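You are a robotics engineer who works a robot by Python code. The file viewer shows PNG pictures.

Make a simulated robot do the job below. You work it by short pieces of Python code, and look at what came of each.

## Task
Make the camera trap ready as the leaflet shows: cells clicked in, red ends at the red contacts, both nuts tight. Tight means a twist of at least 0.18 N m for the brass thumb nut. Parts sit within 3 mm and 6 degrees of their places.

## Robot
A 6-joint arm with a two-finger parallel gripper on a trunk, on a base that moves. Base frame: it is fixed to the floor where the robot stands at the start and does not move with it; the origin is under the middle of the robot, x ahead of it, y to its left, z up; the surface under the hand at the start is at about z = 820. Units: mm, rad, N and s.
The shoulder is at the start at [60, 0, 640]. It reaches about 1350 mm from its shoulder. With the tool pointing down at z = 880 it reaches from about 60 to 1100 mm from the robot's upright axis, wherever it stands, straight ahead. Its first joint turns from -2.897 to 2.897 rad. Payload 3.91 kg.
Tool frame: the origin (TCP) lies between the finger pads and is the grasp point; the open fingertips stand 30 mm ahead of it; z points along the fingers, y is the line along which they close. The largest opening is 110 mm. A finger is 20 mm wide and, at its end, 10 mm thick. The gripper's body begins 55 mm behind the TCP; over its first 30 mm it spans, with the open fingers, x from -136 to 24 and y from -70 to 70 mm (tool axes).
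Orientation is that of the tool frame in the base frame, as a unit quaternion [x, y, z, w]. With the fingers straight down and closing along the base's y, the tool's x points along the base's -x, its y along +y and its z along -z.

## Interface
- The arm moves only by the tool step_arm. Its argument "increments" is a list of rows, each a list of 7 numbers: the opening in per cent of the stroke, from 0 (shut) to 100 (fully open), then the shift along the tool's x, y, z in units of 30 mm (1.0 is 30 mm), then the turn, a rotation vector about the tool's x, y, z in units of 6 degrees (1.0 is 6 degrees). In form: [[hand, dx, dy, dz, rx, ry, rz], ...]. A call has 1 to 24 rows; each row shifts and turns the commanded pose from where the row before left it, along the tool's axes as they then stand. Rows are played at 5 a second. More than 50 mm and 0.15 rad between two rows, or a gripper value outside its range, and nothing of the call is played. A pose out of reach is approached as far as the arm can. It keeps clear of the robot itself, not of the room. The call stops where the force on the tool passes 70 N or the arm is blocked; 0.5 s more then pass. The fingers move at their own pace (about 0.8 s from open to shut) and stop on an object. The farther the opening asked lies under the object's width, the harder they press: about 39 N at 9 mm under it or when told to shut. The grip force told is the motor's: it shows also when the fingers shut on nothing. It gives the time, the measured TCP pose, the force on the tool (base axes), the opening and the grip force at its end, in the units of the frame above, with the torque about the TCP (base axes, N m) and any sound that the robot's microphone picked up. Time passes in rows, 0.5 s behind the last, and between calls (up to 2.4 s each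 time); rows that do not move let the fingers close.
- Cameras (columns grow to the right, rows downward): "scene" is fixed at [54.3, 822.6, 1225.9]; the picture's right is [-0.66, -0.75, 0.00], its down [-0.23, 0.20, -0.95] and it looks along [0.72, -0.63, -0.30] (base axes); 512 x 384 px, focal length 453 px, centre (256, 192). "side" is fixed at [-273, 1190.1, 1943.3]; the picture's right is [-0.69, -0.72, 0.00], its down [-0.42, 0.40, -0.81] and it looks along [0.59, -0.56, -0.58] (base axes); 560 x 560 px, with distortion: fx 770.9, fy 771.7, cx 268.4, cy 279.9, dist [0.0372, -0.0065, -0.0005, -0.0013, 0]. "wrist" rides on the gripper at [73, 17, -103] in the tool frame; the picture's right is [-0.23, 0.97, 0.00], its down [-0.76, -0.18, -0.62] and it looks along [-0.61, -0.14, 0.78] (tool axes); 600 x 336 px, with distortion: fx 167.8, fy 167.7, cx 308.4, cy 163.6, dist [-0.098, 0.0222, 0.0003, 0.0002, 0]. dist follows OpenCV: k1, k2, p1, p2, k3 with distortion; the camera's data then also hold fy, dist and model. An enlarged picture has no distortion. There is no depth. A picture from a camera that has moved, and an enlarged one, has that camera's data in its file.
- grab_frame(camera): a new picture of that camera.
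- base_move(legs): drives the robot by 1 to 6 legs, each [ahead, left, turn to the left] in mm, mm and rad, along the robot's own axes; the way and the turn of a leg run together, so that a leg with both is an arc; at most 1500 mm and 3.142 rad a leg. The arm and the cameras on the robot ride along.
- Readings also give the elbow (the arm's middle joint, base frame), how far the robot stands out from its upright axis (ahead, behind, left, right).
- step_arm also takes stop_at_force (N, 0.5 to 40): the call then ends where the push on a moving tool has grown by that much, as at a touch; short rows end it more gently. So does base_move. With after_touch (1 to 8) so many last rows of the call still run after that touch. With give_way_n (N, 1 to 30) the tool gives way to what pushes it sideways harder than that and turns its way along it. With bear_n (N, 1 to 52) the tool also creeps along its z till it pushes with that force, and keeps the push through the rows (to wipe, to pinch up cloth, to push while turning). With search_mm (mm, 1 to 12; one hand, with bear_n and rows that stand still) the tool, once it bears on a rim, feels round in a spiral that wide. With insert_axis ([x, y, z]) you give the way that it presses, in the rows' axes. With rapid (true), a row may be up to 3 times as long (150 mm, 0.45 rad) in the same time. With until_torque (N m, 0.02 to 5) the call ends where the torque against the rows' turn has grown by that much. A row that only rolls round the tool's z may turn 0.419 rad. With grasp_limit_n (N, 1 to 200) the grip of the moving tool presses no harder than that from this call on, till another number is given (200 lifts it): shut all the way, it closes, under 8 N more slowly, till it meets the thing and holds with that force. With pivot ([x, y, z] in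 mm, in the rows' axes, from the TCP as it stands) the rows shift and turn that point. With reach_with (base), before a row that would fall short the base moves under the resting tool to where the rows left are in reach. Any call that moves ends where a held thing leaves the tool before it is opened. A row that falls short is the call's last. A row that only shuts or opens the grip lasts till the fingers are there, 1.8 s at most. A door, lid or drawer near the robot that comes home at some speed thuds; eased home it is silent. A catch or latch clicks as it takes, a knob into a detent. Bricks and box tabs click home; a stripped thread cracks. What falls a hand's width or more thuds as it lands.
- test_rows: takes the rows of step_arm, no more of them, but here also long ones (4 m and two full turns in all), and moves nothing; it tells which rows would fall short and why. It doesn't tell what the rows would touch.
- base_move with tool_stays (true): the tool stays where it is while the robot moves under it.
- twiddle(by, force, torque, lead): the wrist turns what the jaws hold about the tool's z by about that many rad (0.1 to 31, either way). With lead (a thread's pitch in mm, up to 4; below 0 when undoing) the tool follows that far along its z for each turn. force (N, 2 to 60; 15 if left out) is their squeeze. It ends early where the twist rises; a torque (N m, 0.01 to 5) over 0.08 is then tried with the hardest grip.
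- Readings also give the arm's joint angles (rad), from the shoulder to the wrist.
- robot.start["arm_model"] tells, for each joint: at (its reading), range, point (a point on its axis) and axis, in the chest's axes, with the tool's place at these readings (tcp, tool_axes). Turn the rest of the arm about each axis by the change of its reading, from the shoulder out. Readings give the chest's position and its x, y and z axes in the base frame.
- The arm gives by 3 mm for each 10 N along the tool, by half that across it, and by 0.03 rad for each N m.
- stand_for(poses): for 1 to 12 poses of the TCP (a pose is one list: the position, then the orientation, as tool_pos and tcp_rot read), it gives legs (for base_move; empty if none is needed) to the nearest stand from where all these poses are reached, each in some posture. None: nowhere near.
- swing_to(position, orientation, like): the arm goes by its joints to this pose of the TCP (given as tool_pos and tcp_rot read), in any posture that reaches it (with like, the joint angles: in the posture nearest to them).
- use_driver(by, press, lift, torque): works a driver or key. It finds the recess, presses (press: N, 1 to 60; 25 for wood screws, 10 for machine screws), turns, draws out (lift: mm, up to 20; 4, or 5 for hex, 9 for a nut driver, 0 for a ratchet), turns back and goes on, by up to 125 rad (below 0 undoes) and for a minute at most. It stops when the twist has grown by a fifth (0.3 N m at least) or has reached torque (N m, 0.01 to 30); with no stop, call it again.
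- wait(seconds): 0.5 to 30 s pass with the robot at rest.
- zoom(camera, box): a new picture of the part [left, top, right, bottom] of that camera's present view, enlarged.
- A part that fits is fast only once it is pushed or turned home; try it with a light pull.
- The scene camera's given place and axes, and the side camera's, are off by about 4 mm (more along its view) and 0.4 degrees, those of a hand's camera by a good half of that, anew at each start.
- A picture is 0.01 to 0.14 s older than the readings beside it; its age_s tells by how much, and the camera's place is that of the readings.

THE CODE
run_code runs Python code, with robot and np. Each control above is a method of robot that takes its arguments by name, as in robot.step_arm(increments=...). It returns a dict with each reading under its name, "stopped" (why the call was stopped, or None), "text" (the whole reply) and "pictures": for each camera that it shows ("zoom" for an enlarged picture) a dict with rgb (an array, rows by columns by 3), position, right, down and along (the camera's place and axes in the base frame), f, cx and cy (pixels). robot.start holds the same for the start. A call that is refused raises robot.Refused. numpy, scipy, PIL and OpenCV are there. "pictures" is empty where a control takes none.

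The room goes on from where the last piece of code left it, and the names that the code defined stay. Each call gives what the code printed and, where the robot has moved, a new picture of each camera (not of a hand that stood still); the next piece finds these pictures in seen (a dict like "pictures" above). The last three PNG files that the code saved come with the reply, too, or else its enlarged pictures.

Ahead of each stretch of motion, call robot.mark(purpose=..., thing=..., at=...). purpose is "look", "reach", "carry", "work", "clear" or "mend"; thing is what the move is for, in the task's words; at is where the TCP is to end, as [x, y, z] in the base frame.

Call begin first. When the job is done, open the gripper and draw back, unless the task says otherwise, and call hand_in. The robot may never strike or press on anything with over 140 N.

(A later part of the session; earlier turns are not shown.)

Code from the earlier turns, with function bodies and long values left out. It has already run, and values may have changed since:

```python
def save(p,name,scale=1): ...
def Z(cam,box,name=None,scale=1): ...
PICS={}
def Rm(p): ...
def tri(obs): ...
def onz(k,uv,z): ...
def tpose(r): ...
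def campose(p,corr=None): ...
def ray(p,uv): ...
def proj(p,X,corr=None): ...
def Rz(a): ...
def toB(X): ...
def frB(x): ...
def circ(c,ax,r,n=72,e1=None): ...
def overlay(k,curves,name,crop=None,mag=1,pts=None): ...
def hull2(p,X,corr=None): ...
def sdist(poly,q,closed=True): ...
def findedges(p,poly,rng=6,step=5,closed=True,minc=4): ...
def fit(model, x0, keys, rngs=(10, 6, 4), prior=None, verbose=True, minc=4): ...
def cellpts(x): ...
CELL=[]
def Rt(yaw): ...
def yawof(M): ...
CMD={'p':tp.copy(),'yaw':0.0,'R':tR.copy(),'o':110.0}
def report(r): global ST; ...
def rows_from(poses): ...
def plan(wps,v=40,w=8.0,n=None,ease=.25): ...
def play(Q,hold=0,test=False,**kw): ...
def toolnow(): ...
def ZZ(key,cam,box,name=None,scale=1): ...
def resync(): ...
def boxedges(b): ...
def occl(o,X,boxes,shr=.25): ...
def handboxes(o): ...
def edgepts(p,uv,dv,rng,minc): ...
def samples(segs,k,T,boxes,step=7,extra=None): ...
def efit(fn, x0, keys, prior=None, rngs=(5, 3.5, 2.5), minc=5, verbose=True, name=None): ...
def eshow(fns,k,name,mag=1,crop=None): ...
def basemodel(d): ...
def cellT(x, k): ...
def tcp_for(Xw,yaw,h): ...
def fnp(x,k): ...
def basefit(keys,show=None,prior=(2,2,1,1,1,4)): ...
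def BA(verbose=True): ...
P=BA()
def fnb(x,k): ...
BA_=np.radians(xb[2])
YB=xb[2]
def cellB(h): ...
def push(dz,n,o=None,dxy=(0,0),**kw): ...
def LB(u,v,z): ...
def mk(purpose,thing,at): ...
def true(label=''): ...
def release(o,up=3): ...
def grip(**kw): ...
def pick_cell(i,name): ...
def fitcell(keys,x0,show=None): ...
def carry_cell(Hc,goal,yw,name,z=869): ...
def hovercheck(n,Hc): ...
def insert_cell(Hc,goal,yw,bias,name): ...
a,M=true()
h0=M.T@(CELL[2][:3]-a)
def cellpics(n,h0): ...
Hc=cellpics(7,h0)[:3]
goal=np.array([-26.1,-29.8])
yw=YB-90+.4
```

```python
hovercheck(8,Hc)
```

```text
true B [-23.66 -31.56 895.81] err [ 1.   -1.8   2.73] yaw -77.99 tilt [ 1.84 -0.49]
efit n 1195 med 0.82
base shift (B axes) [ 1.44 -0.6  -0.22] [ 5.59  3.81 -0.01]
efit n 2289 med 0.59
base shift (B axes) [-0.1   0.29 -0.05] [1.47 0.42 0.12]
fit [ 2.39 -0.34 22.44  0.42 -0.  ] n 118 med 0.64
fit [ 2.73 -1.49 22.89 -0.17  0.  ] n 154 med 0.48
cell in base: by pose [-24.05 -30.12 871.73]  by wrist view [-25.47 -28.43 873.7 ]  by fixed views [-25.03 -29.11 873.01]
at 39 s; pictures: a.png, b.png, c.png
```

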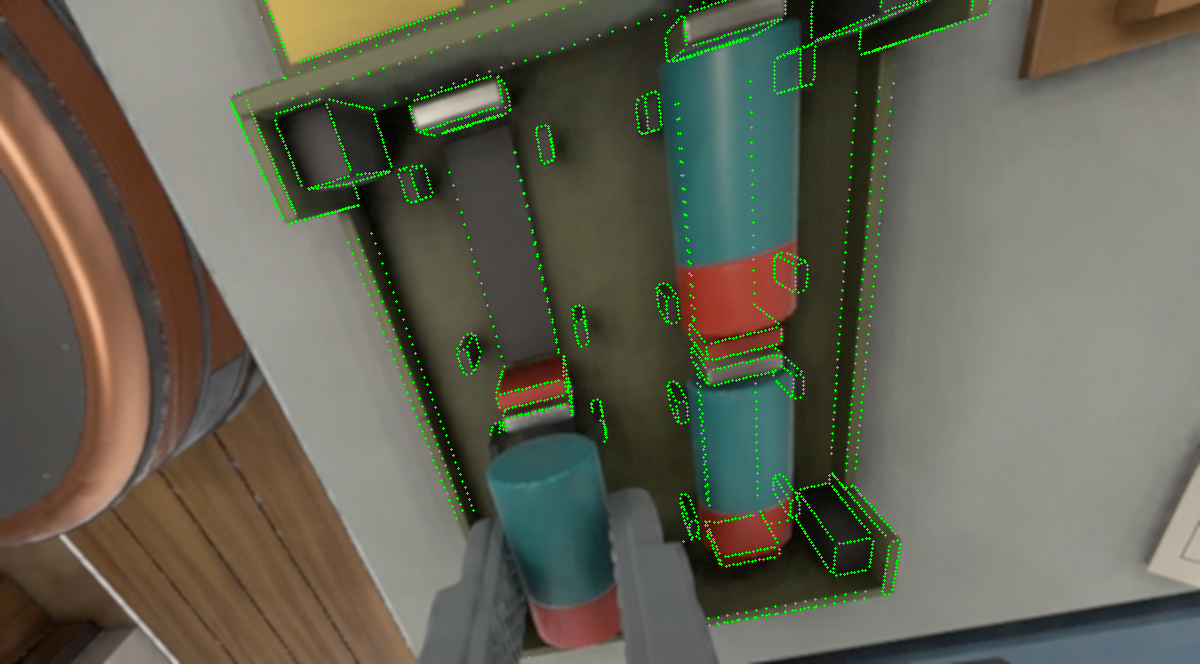

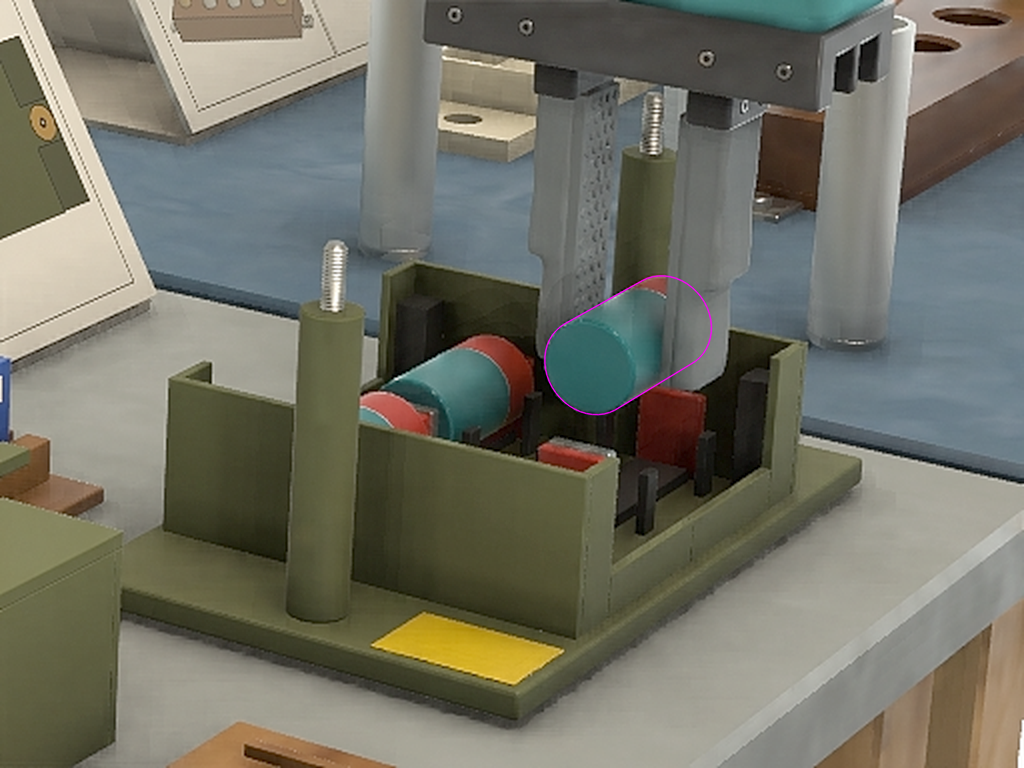

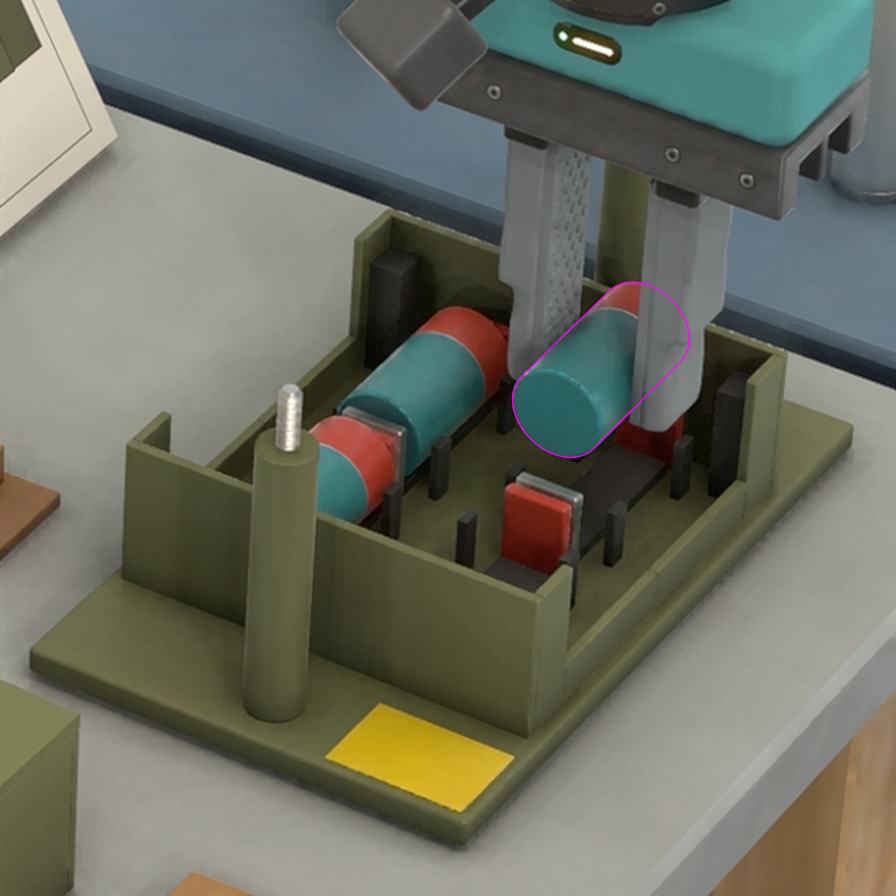

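```python
def insert_cell(now,goal,name,dyaw=0):
    d=lambda z:CMD['p']+Rz(BA_)@(np.r_[goal,z]-now); y=CMD['yaw']+dyaw
    mk('work',name,d(844.7))
    Q=np.array([[*d(z),y,0] for z in (now[2]-1,867,864,861,858,855,852,849,846,843,840.5)])
    r=play(Q,stop_at_force=20); true(); return 'snap' in r['text']
ok=insert_cell(np.array([-25.2,-29.2,872.7]),goal,'third cell'); print(ok)
ZZ('w4z','wrist',[260,75,360,175],'a.png',2)
```

```text
t 41.8 stop None | pos [681.  -35.9 869.5] B [-26.71 -31.15 866.45] yaw -78.23 tilt(mrad) [ 4.65 -3.78] | F [2.2, 1.2, 10.1] T [0.04, 0.01, 0.02] | w 24.4 g 38.8 | err [-0.96 -1.01  5.57]
    heard: snap
 true B [-25.11 -31.1  868.41] err [ 0.46 -0.74  7.53] yaw -78.06 tilt [ 3.76 -1.93]
True
at 42 s; pictures: scene, wrist, side, a.png
```

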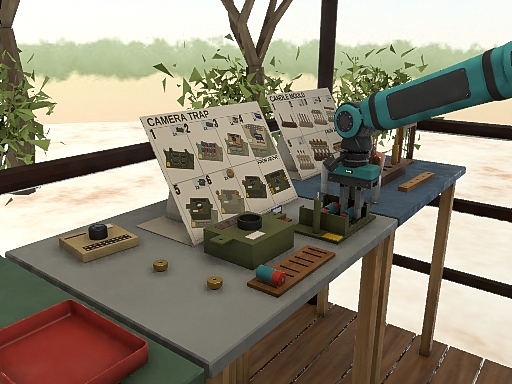

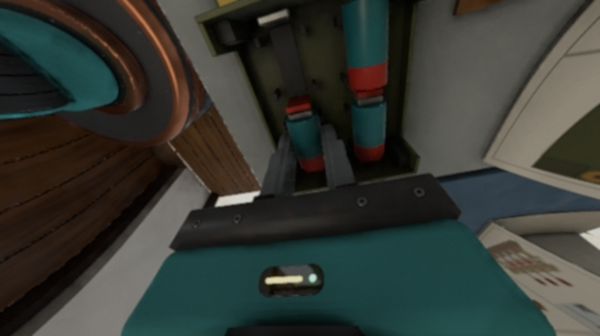

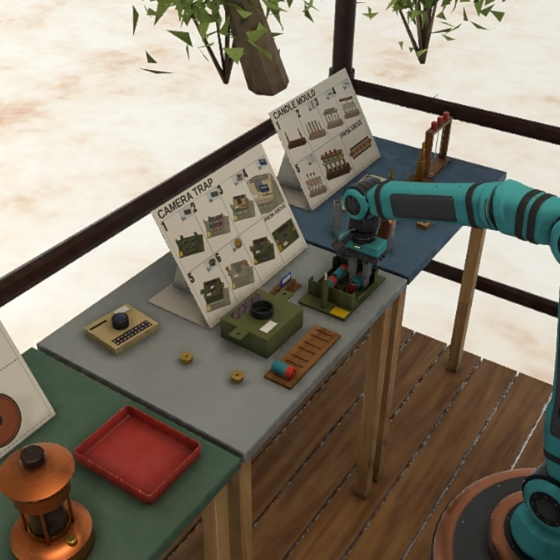

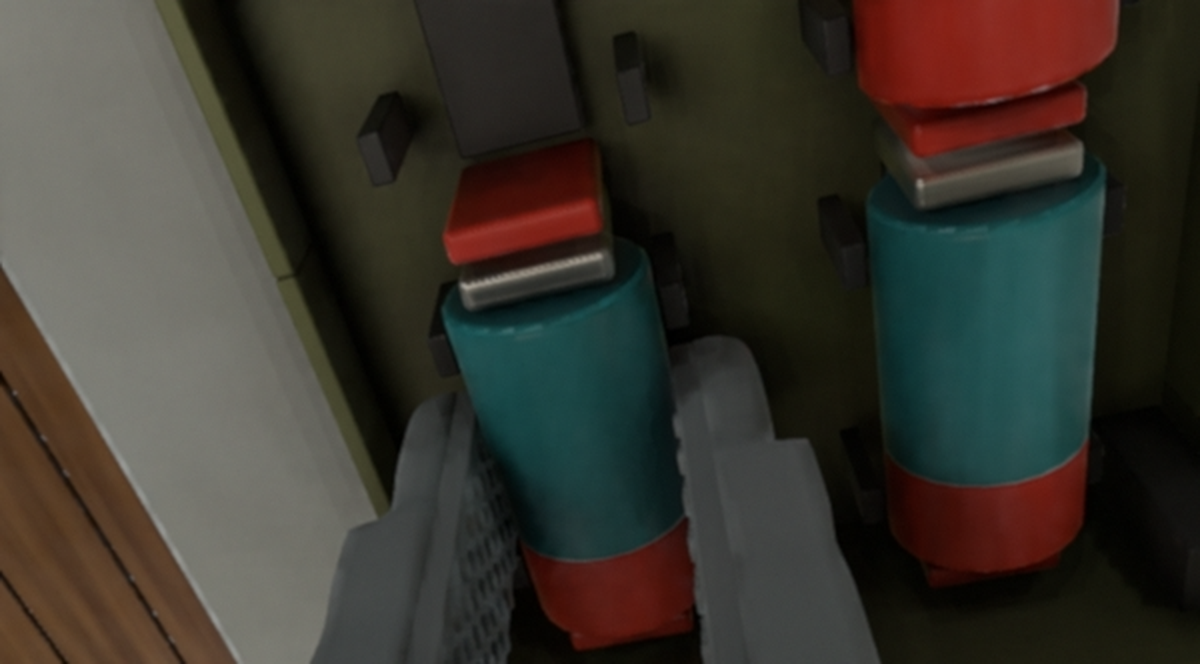

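```python
mk('clear','third cell',toolnow()[0]+[0,0,35])
release(36,4)
pick_cell(3,'fourth cell')
```

```text
t 42.7 stop None | pos [680.5 -35.6 869. ] B [-27.14 -30.76 865.95] yaw -78.23 tilt(mrad) [ 4.65 -3.78] | F [0.1, -0.1, 0.3] T [-0.01, -0.02, -0.04] | w 35.7 g 0.0 | err [-1.53 -0.37 -1.97]
18
t 47.3 stop None | pos [581.6 320.6 876. ] B [-51.43 338.12 872.95] yaw 11.59 tilt(mrad) [1.79 2.19] | F [0.1, 0.4, -0.9] T [0.01, -0.02, -0.01] | w 43.5 g 0.1 | err [-2.06  0.28 -1.98]
 true B [-50.21 338.97 874.82] err [-0.74  1.54 -0.11] yaw 11.75 tilt [-2.05 -1.56]
t 48.2 stop None | pos [584.5 317.4 862.1] B [-49.24 334.4  859.05] yaw 11.59 tilt(mrad) [-0.2   1.99] | F [-0.1, -0.4, -0.4] T [0.07, 0.03, 0.01] | w 43.5 g 0.1 | err [ 0.84 -2.92 -1.88]
 true B [-50.17 336.32 861.65] err [-0.7  -1.11  0.73] yaw 11.74 tilt [-4.25 -1.21]
t 48.7 stop None | pos [583.3 317.7 862.1] B [-50.36 334.94 859.05] yaw 11.59 tilt(mrad) [0. 0.] | F [-0.2, 0.3, 0.5] T [-0.02, 0.01, 0.03] | w 24.8 g 38.8 | err [-0.36 -2.62 -1.88]
    mean force: [-0.17, 0.13, -0.12]
at 49 s; pictures: scene, wrist, side
```

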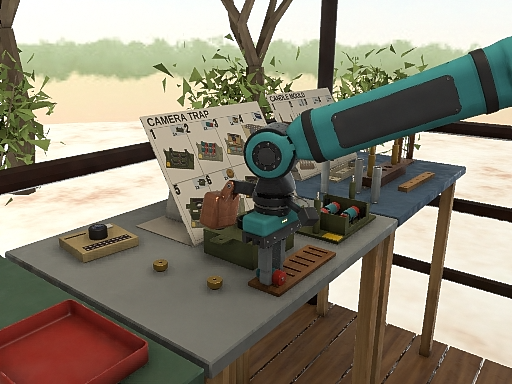

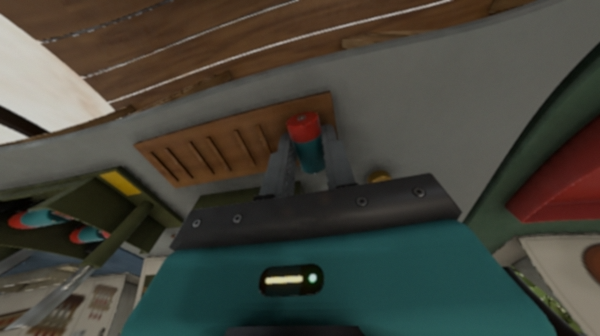

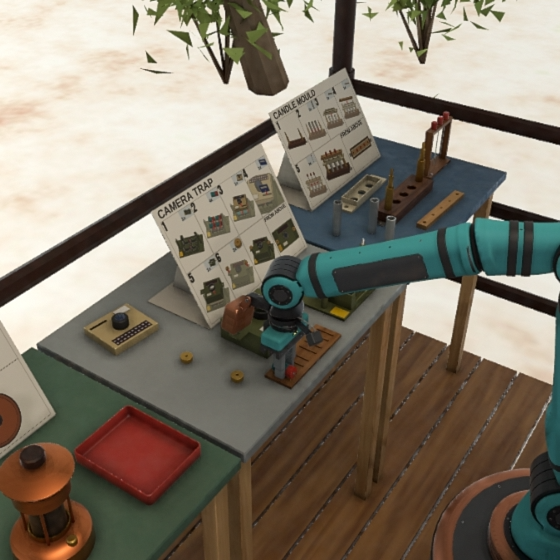

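```python
a,M=true(); h0=M.T@(CELL[3][:3]-a); print('from tray fit',h0)
Hc=cellpics(9,h0)[:3]
```

```text
true B [-50.14 336.17 861.05] err [-0.68 -1.26  0.12] yaw 11.74 tilt [-5.66 -2.66]
from tray fit [-1.06  1.29 22.71]
fit [-0.95 -0.17 22.28  0.39  0.01] n 347 med 0.91
at 49 s; pictures: a.png
```

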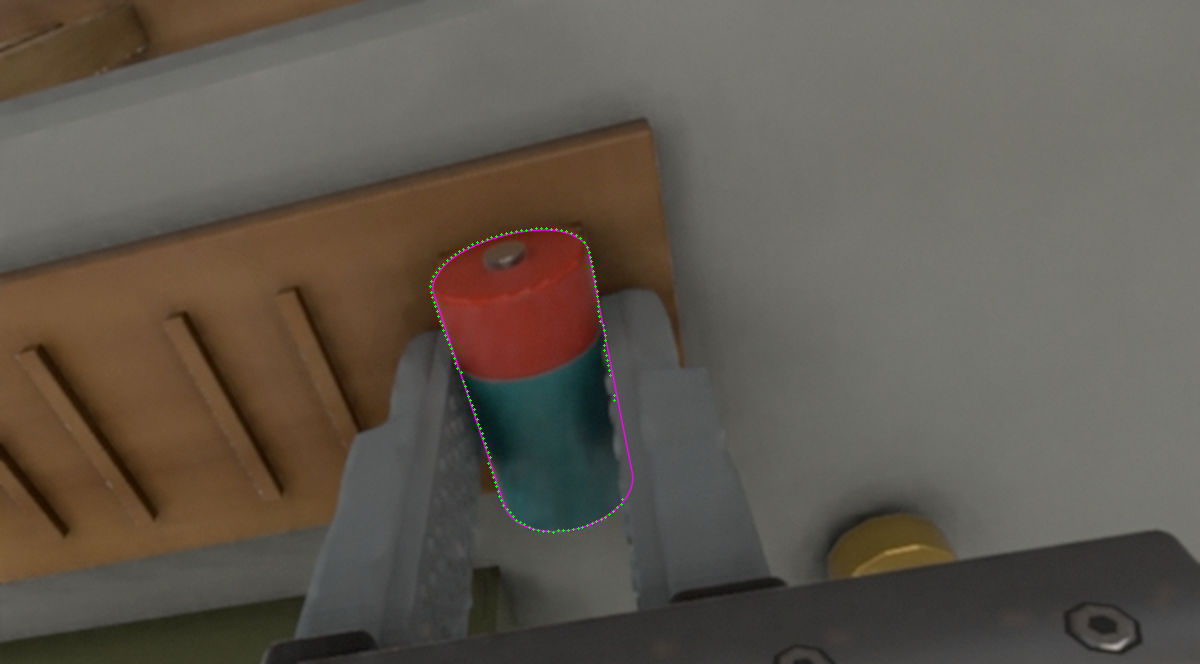

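```python
goal=np.array([-26.1,31.4]); yw=YB+90+.4
r=carry_cell(Hc,goal+[0,1.0],yw,'fourth cell')
```

```text
18
t 53.5 stop None | pos [667.6  22.1 892.4] B [-28.02  28.36 889.35] yaw 102.02 tilt(mrad) [ 1.55 -1.26] | F [-0.5, 0.7, -0.2] T [0.0, 0.01, -0.03] | w 24.8 g 38.4 | err [-1.09 -3.38 -1.93]
 true B [-27.89  29.64 891.43] err [-1.63 -1.81  0.15] yaw 102.21 tilt [ 3.09 -4.57]
at 54 s; pictures: scene, wrist, side
```

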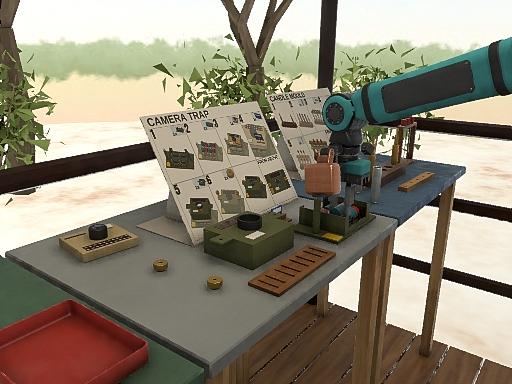

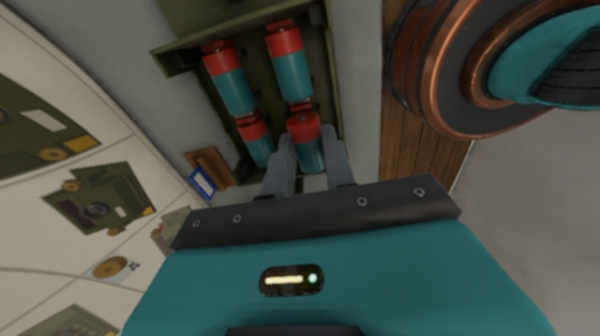

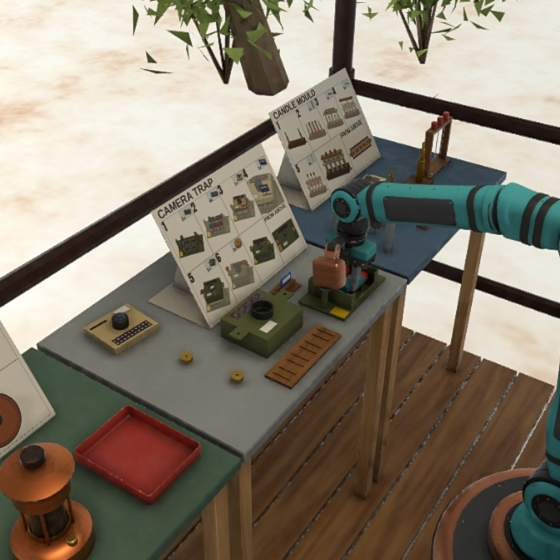

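```python
hovercheck(10,Hc)
```

```text
true B [-27.89  29.64 891.43] err [-1.63 -1.81  0.15] yaw 102.21 tilt [ 3.09 -4.57]
efit n 1129 med 0.94
base shift (B axes) [-0.4   0.3  -0.02] [ 2.84 -0.08  0.41]
efit n 1563 med 0.6
base shift (B axes) [-0.07  0.29 -0.  ] [1.33 0.11 0.51]
fit [ 0.51 -0.16 20.32  0.41 -0.  ] n 113 med 0.68
fit [ 0.05 -0.17 20.92  0.39 -0.01] n 116 med 0.98
cell in base: by pose [-27.68  30.47 869.15]  by wrist view [-27.26  28.79 871.08]  by fixed views [-27.59  29.23 870.49]
at 54 s; pictures: a.png, b.png, c.png
```

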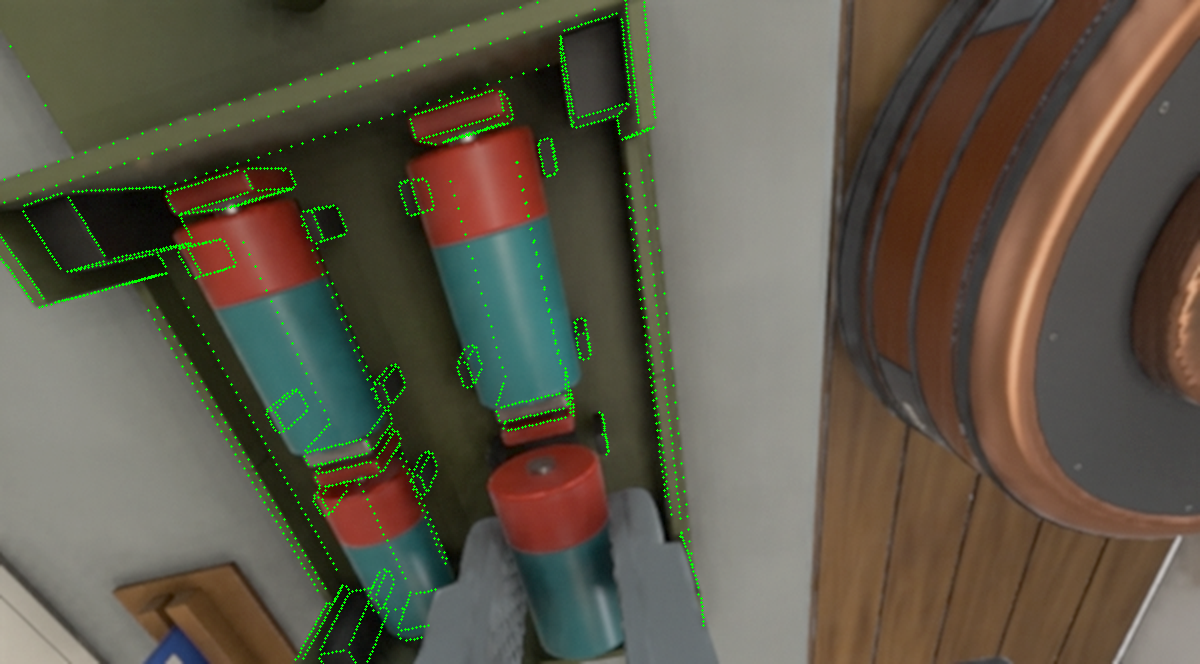

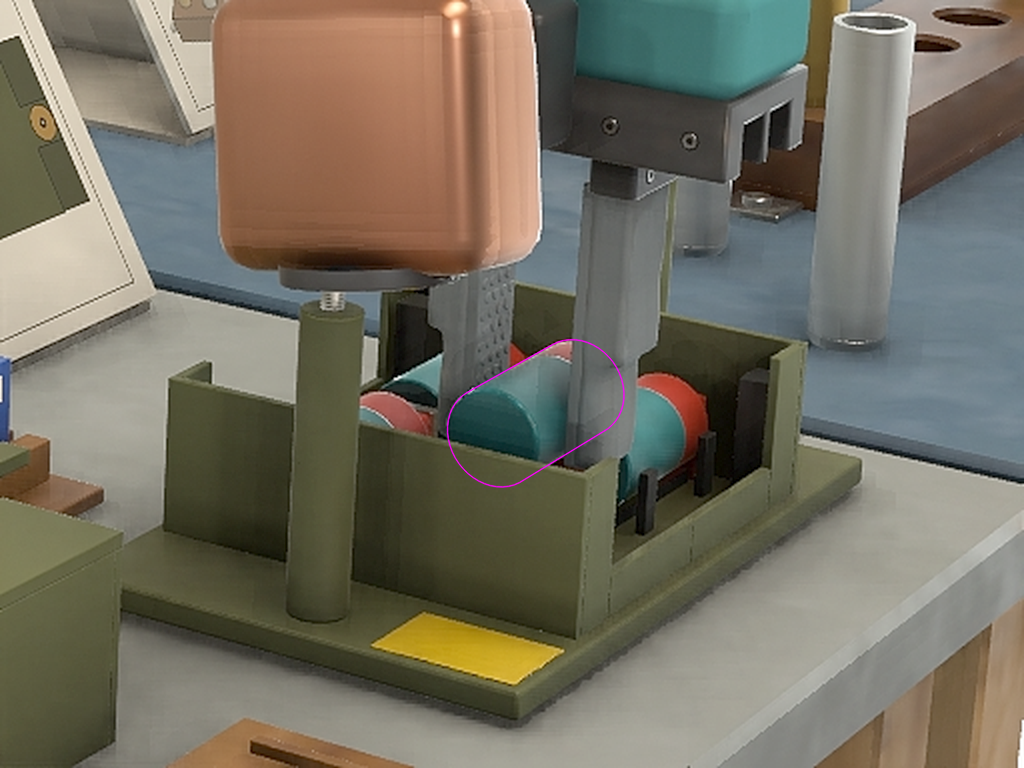

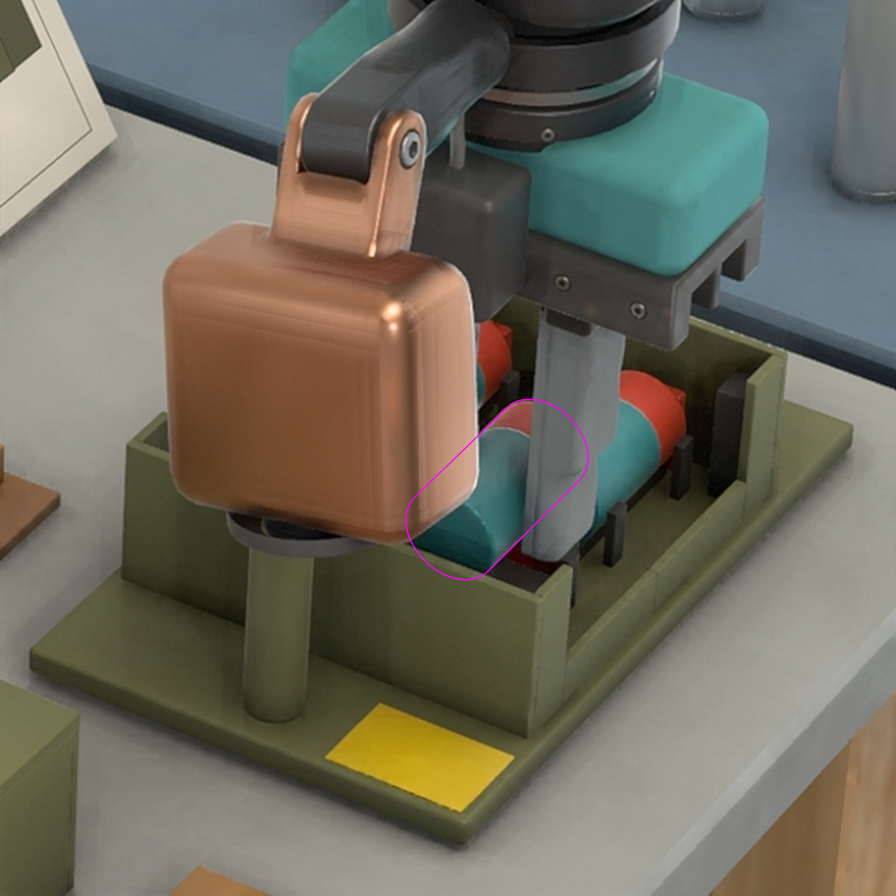

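```python
ok=insert_cell(np.array([-27.3,29.9,870]),goal,'fourth cell'); print(ok)
ZZ('w4z','wrist',[220,10,380,175],'a.png',2)
```

```text
t 56.0 stop None | pos [668.5  24.5 867.8] B [-26.65  30.53 864.75] yaw 102.02 tilt(mrad) [ 3.11 -2.52] | F [-3.9, -0.6, 11.4] T [-0.09, 0.04, -0.01] | w 24.8 g 39.3 | err [-1.06 -2.69  2.97]
    heard: snap
 true B [-26.12  30.26 866.54] err [-1.05 -2.69  4.76] yaw 102.10 tilt [ 4.67 -5.8 ]
True
at 56 s; pictures: scene, wrist, side, a.png
```

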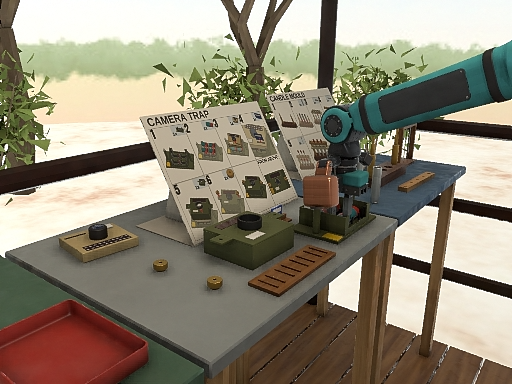

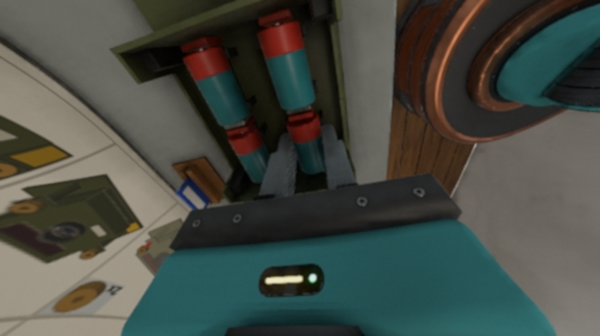

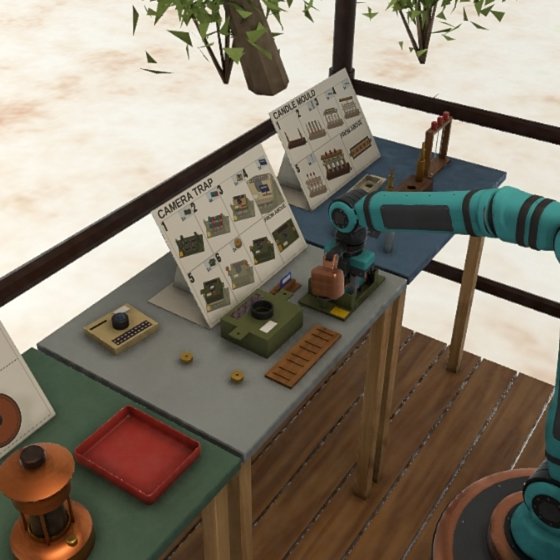

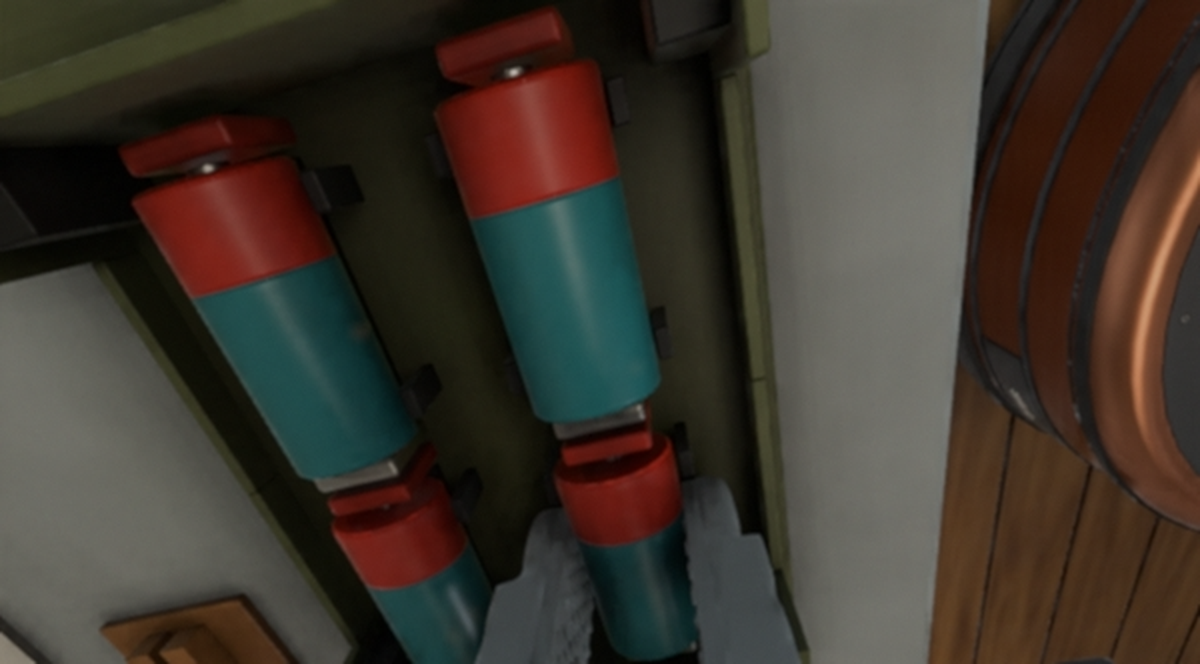

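```python
ZZ('sc_board','scene',[54,205,144,275],None,2)
def ring(c,r,n=24):
    t=np.linspace(0,2*np.pi,n+1); Q=np.c_[c[0]+r*np.cos(t),c[1]+r*np.sin(t),np.full(n+1,c[2])]; return np.stack([Q[:-1],Q[1:]],1)
def rect(u0,u1,v0,v1,z):
    Y=np.array([(u0,v0,z),(u1,v0,z),(u1,v1,z),(u0,v1,z)],float); return np.stack([Y,np.roll(Y,1,0)],1)
def cylsegs(c,r,z0,z1,o,top=True,bot=True):
    # visible outline of an upright cylinder seen from o (local frame)
    d=o[:2]-np.asarray(c[:2]); D=np.linalg.norm(d); a0=np.arctan2(d[1],d[0]); h=np.arccos(min(r/D,.999)); S=[]
    pt=lambda a,z:np.array([c[0]+r*np.cos(a),c[1]+r*np.sin(a),z])
    for s in(1,-1): S.append([pt(a0+s*h,z0),pt(a0+s*h,z1)])
    if bot:
        t=np.linspace(a0-h,a0+h,13); S+=[[pt(t[i],z0),pt(t[i+1],z0)] for i in range(12)]
    S=np.array(S)
    return np.vstack([S,ring([c[0],c[1],z1],r)]) if top else S
DP=dict(hu=55.8,hv=61.9,h=20,lu=0,lv=0,lr=18,lh=24.5,su0=-44,su1=-38,sv0=-52,sv1=-4,eu0=31,eu1=50,ev=49.5,wu0=-48,wu1=-30,wv0=14,wv1=48,wz=3)
def boardmodel(d,o):
    from types import SimpleNamespace as NS
    b=NS(**d); box=np.array([(-b.hu,-b.hv,-b.h),(b.hu,b.hv,0)]); wb=np.array([(b.wu0,b.wv0,0),(b.wu1,b.wv1,b.wz)])
    segs=np.vstack([np.array(boxedges(box)),np.array(boxedges(wb)),rect(b.su0,b.su1,b.sv0,b.sv1,0),rect(b.eu0,b.eu1,-b.ev,b.ev,0.1),cylsegs((b.lu,b.lv),b.lr,0,b.lh,o)])
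    q=b.lr*.7; q2=b.lr*.92; q3=b.lr*.38
    return segs,[box,wb]+[np.array([(b.lu-i,b.lv-j,0),(b.lu+i,b.lv+j,b.lh)]) for i,j in((q,q),(q2,q3),(q3,q2))]
c=(P['b_1']+P['b_2']+P['b_3']+P['b_4'])/4; Mb=Rz(np.radians(184.15))
for n,uv,z in [('slot',(133,368),0),('slot',(151,380),0),('slot',(289,278),0),('slot',(306,290),0),('led',(340,478),0),('led',(406,522),0),('led',(668,282),0),('led',(730,323),0),('white',(355,211),3),('white',(468,146),3),('white',(515,178),3),('lens',(421,257),25)]:
    print(n,(onz('sd_board',uv,c[2]+z)-c)@Mb)
```

```text
slot [-42.68 -56.95   0.  ]
slot [-35.81 -56.87   0.  ]
slot [-42.58 -10.07   0.  ]
slot [-35.78 -10.26   0.  ]
led [ 26.62 -49.64   0.  ]
led [ 50.7  -49.42   0.  ]
led [27.17 50.72  0.  ]
led [50.48 50.28  0.  ]
white [-48.37  15.33   3.  ]
white [-48.34  50.86   3.  ]
white [-29.5   50.27   3.  ]
lens [ 1.82 -1.72 25.  ]
at 56 s; pictures: 202_zoom.png
```

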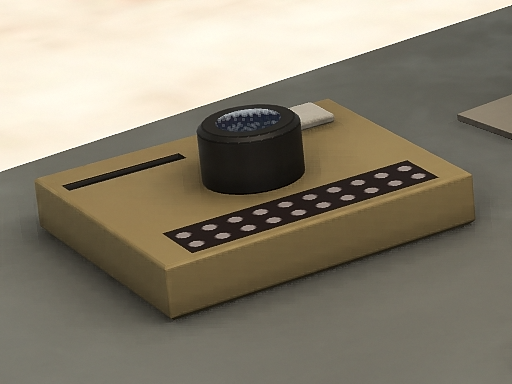

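```python
DP.update(su0=-42.6,su1=-35.8,sv0=-56.8,sv1=-10.2,eu0=26.9,eu1=50.5,ev=50,wu0=-48.4,wu1=-29.5,wv0=15.3,wv1=50.5,lr=19,lh=24)
DK=list(DP)
def fnd(x,k):
    T=(x[:3],Rz(np.radians(x[3]))); o=(campose(PICS[k])[0]-T[0])@T[1]; d=dict(DP)
    if len(x)>4: d.update(zip(DK,x[4:]))
    segs,bx=boardmodel(d,o); return segs,T,bx
x0=np.r_[c,184.15,list(DP.values())]
xd=efit(fnd,x0,['sd_board','sc_board','w0_cover'],prior=[2]*len(x0),rngs=(9,6,4,3))
print(xd[:4],toB(xd[:3]),{k:round(float(v),2) for k,v in zip(DK,xd[4:])})
eshow([fnd(xd,'sd_board')],'sd_board','a.png'); eshow([fnd(xd,'sc_board')],'sc_board','b.png')
DP.update(zip(DK,xd[4:]))
lens=xd[:3]+Rz(np.radians(xd[3]))@[DP['lu'],DP['lv'],0]; g=lens+[0,0,34]; y1=xd[3]-90
p0=CMD['p'].copy(); b0=toB(p0); gb=toB(g); print(gb)
WP=[(p0+[0,0,40],CMD['yaw'],38),(LB(-30,50,962),CMD['yaw'],50),(LB(-15,130,975),100,60),(LB(120,370,965),97,66),(LB(gb[0]-45,gb[1],950),y1,66),(g+[0,0,32],y1,66)]
Q=plan(WP,v=45); print(len(Q)); play(Q,test=True)
print(robot.test_rows(increments=rows_from([(g+[0,0,z],Rt(y1),66) for z in (90,60,30,0)]))['text'])
```

```text
efit n 1490 med 0.51
[945.78 483.49 842.05 183.93] [338.29 423.43 839.  ] {'hu': 56.08, 'hv': 61.94, 'h': 19.28, 'lu': -1.09, 'lv': 0.51, 'lr': 18.9, 'lh': 21.42, 'su0': -42.55, 'su1': -35.82, 'sv0': -56.87, 'sv1': -10.06, 'eu0': 26.73, 'eu1': 50.52, 'ev': 49.45, 'wu0': -49.78, 'wu1': -30.47, 'wv0': 15.62, 'wv1': 51.18, 'wz': 2.71}
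[339.3  422.78 873.  ]
22
22 every row is in reach
every row is in reach
at 56 s; pictures: scene, wrist, side, a.png, b.png
```

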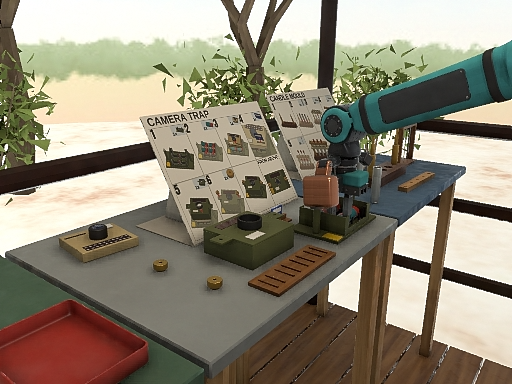

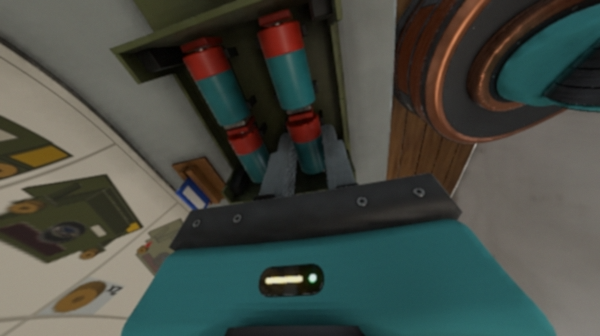

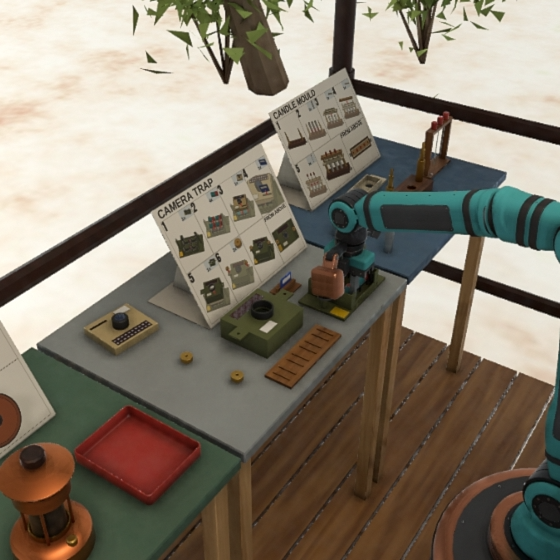

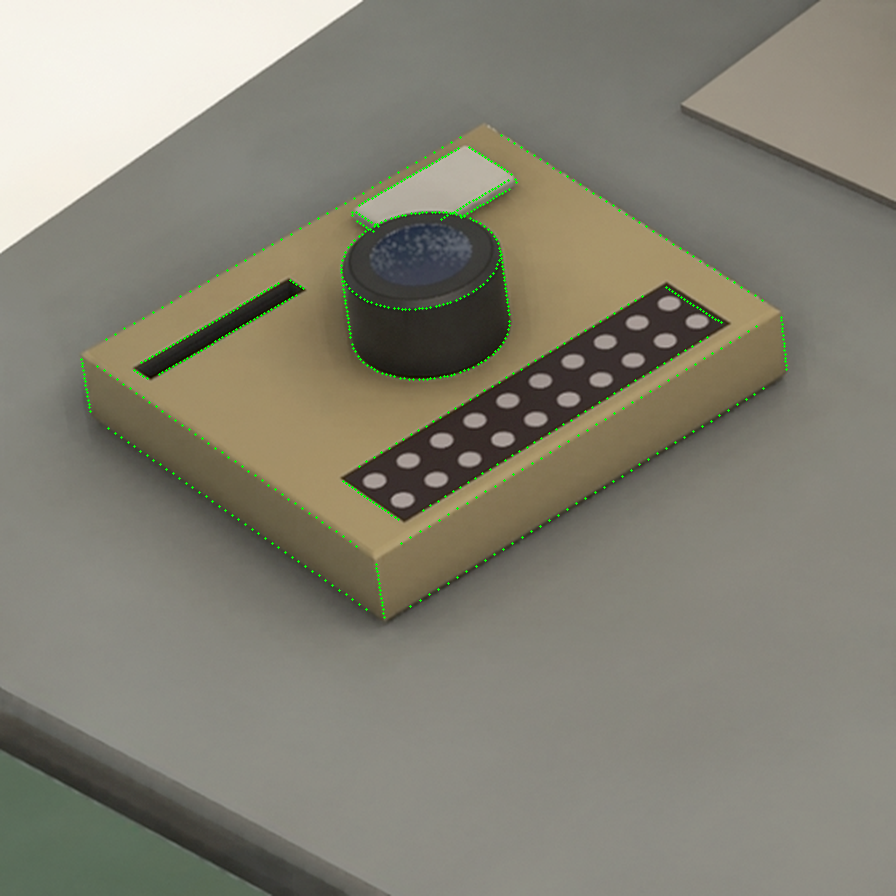

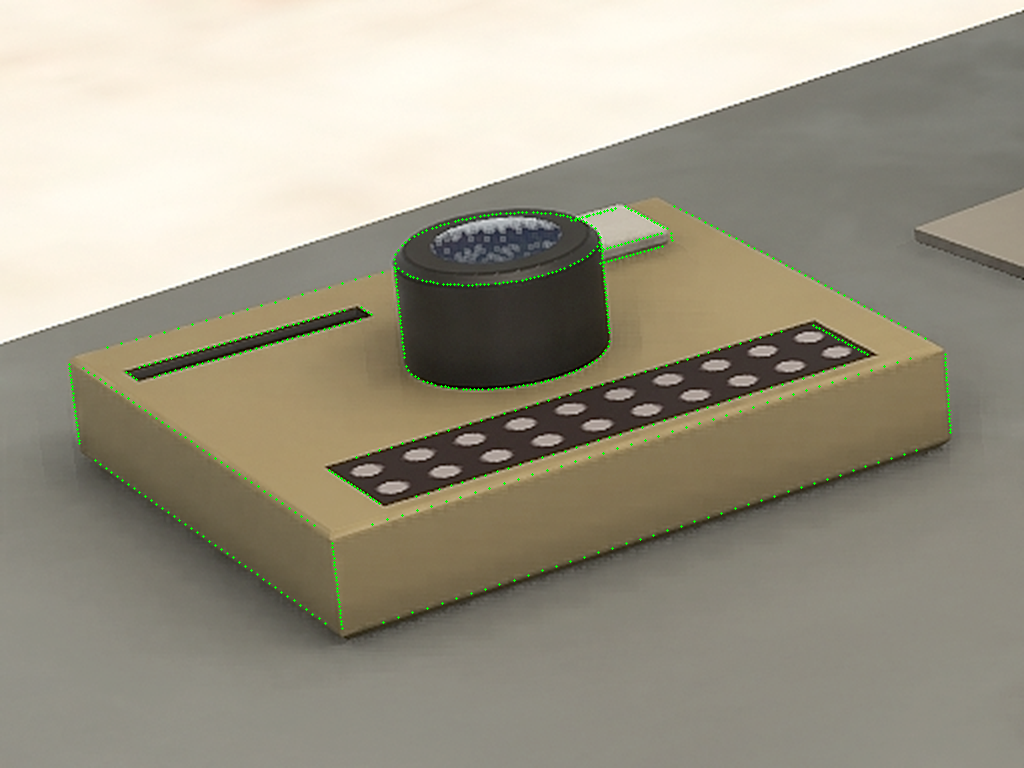

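```python
mk('clear','fourth cell',toolnow()[0]+[0,0,40])
release(36,4)
p0=CMD['p'].copy()
WP=[(p0+[0,0,40],CMD['yaw'],37),(LB(-30,50,962),CMD['yaw'],48),(LB(-18,130,975),100,58),(LB(100,375,965),97,62),(LB(270,438,940),y1+.5,62),(g+[0,0,42],y1,62),(g+[0,0,26],y1,62)]
Q=plan(WP,v=46); print(len(Q))
mk('reach','camera board',g)
r=play(Q); true()
```

```text
t 56.9 stop None | pos [668.3  25.3 868.2] B [-26.68  31.35 865.15] yaw 102.02 tilt(mrad) [ 0.3  -2.81] | F [0.0, 0.0, -1.0] T [0.05, 0.01, 0.0] | w 35.6 g 0.1 | err [-0.07 -0.78 -1.68]
22
t 62.1 stop None | pos [950.1 481.8 900.3] B [342.18 420.9  897.25] yaw 93.97 tilt(mrad) [-1.56  4.19] | F [-0.5, -0.9, 0.0] T [0.0, -0.01, -0.02] | w 62.3 g 0.1 | err [ 3.2  -1.25 -1.75]
 true B [342.63 420.12 899.25] err [ 3.33 -2.66  0.24] yaw 94.11 tilt [0.51 2.29]
at 62 s; pictures: scene, wrist, side
```

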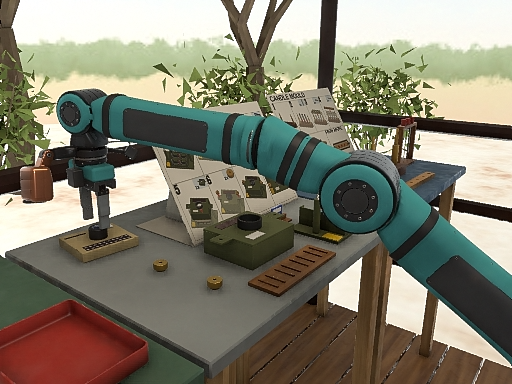

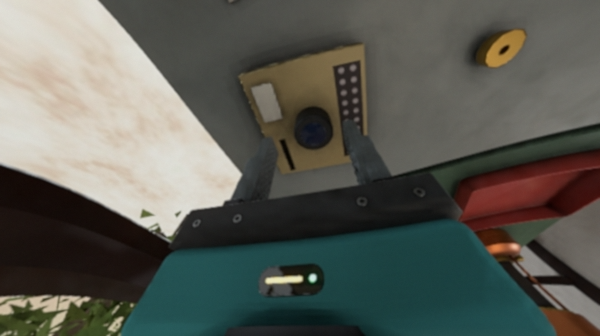

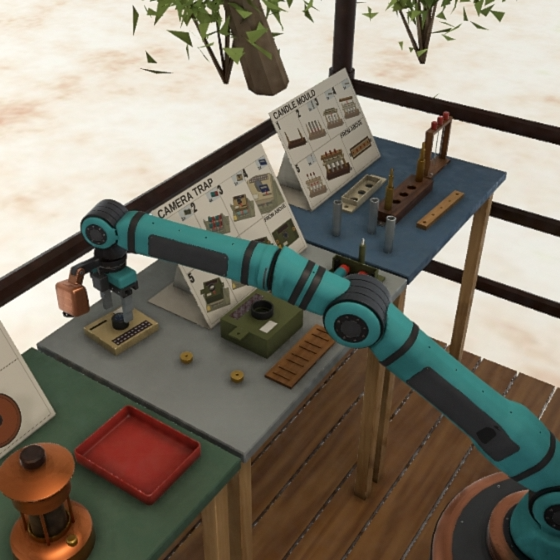

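```python
a,M=true()
ZZ('w11','wrist',[200,30,420,200],None,2)['open']=62
x=efit(fnd,xd[:4],['w11'],prior=[2,2,.1,1],rngs=(14,9,6,4,3)); print(x,x-xd[:4]); xd11=x
eshow([fnd(x,'w11')],'w11','a.png')
ZZ('sd11','side',[295,232,390,327],'b.png',1.6)
ZZ('sc11','scene',[30,90,200,280],'c.png',2)
```

```text
true B [342.63 420.12 899.25] err [ 3.33 -2.66  0.24] yaw 94.11 tilt [0.51 2.29]
efit n 439 med 0.68
[944.61 481.05 842.68 183.76] [-1.17 -2.43  0.63 -0.16]
at 62 s; pictures: a.png, b.png, c.png
```

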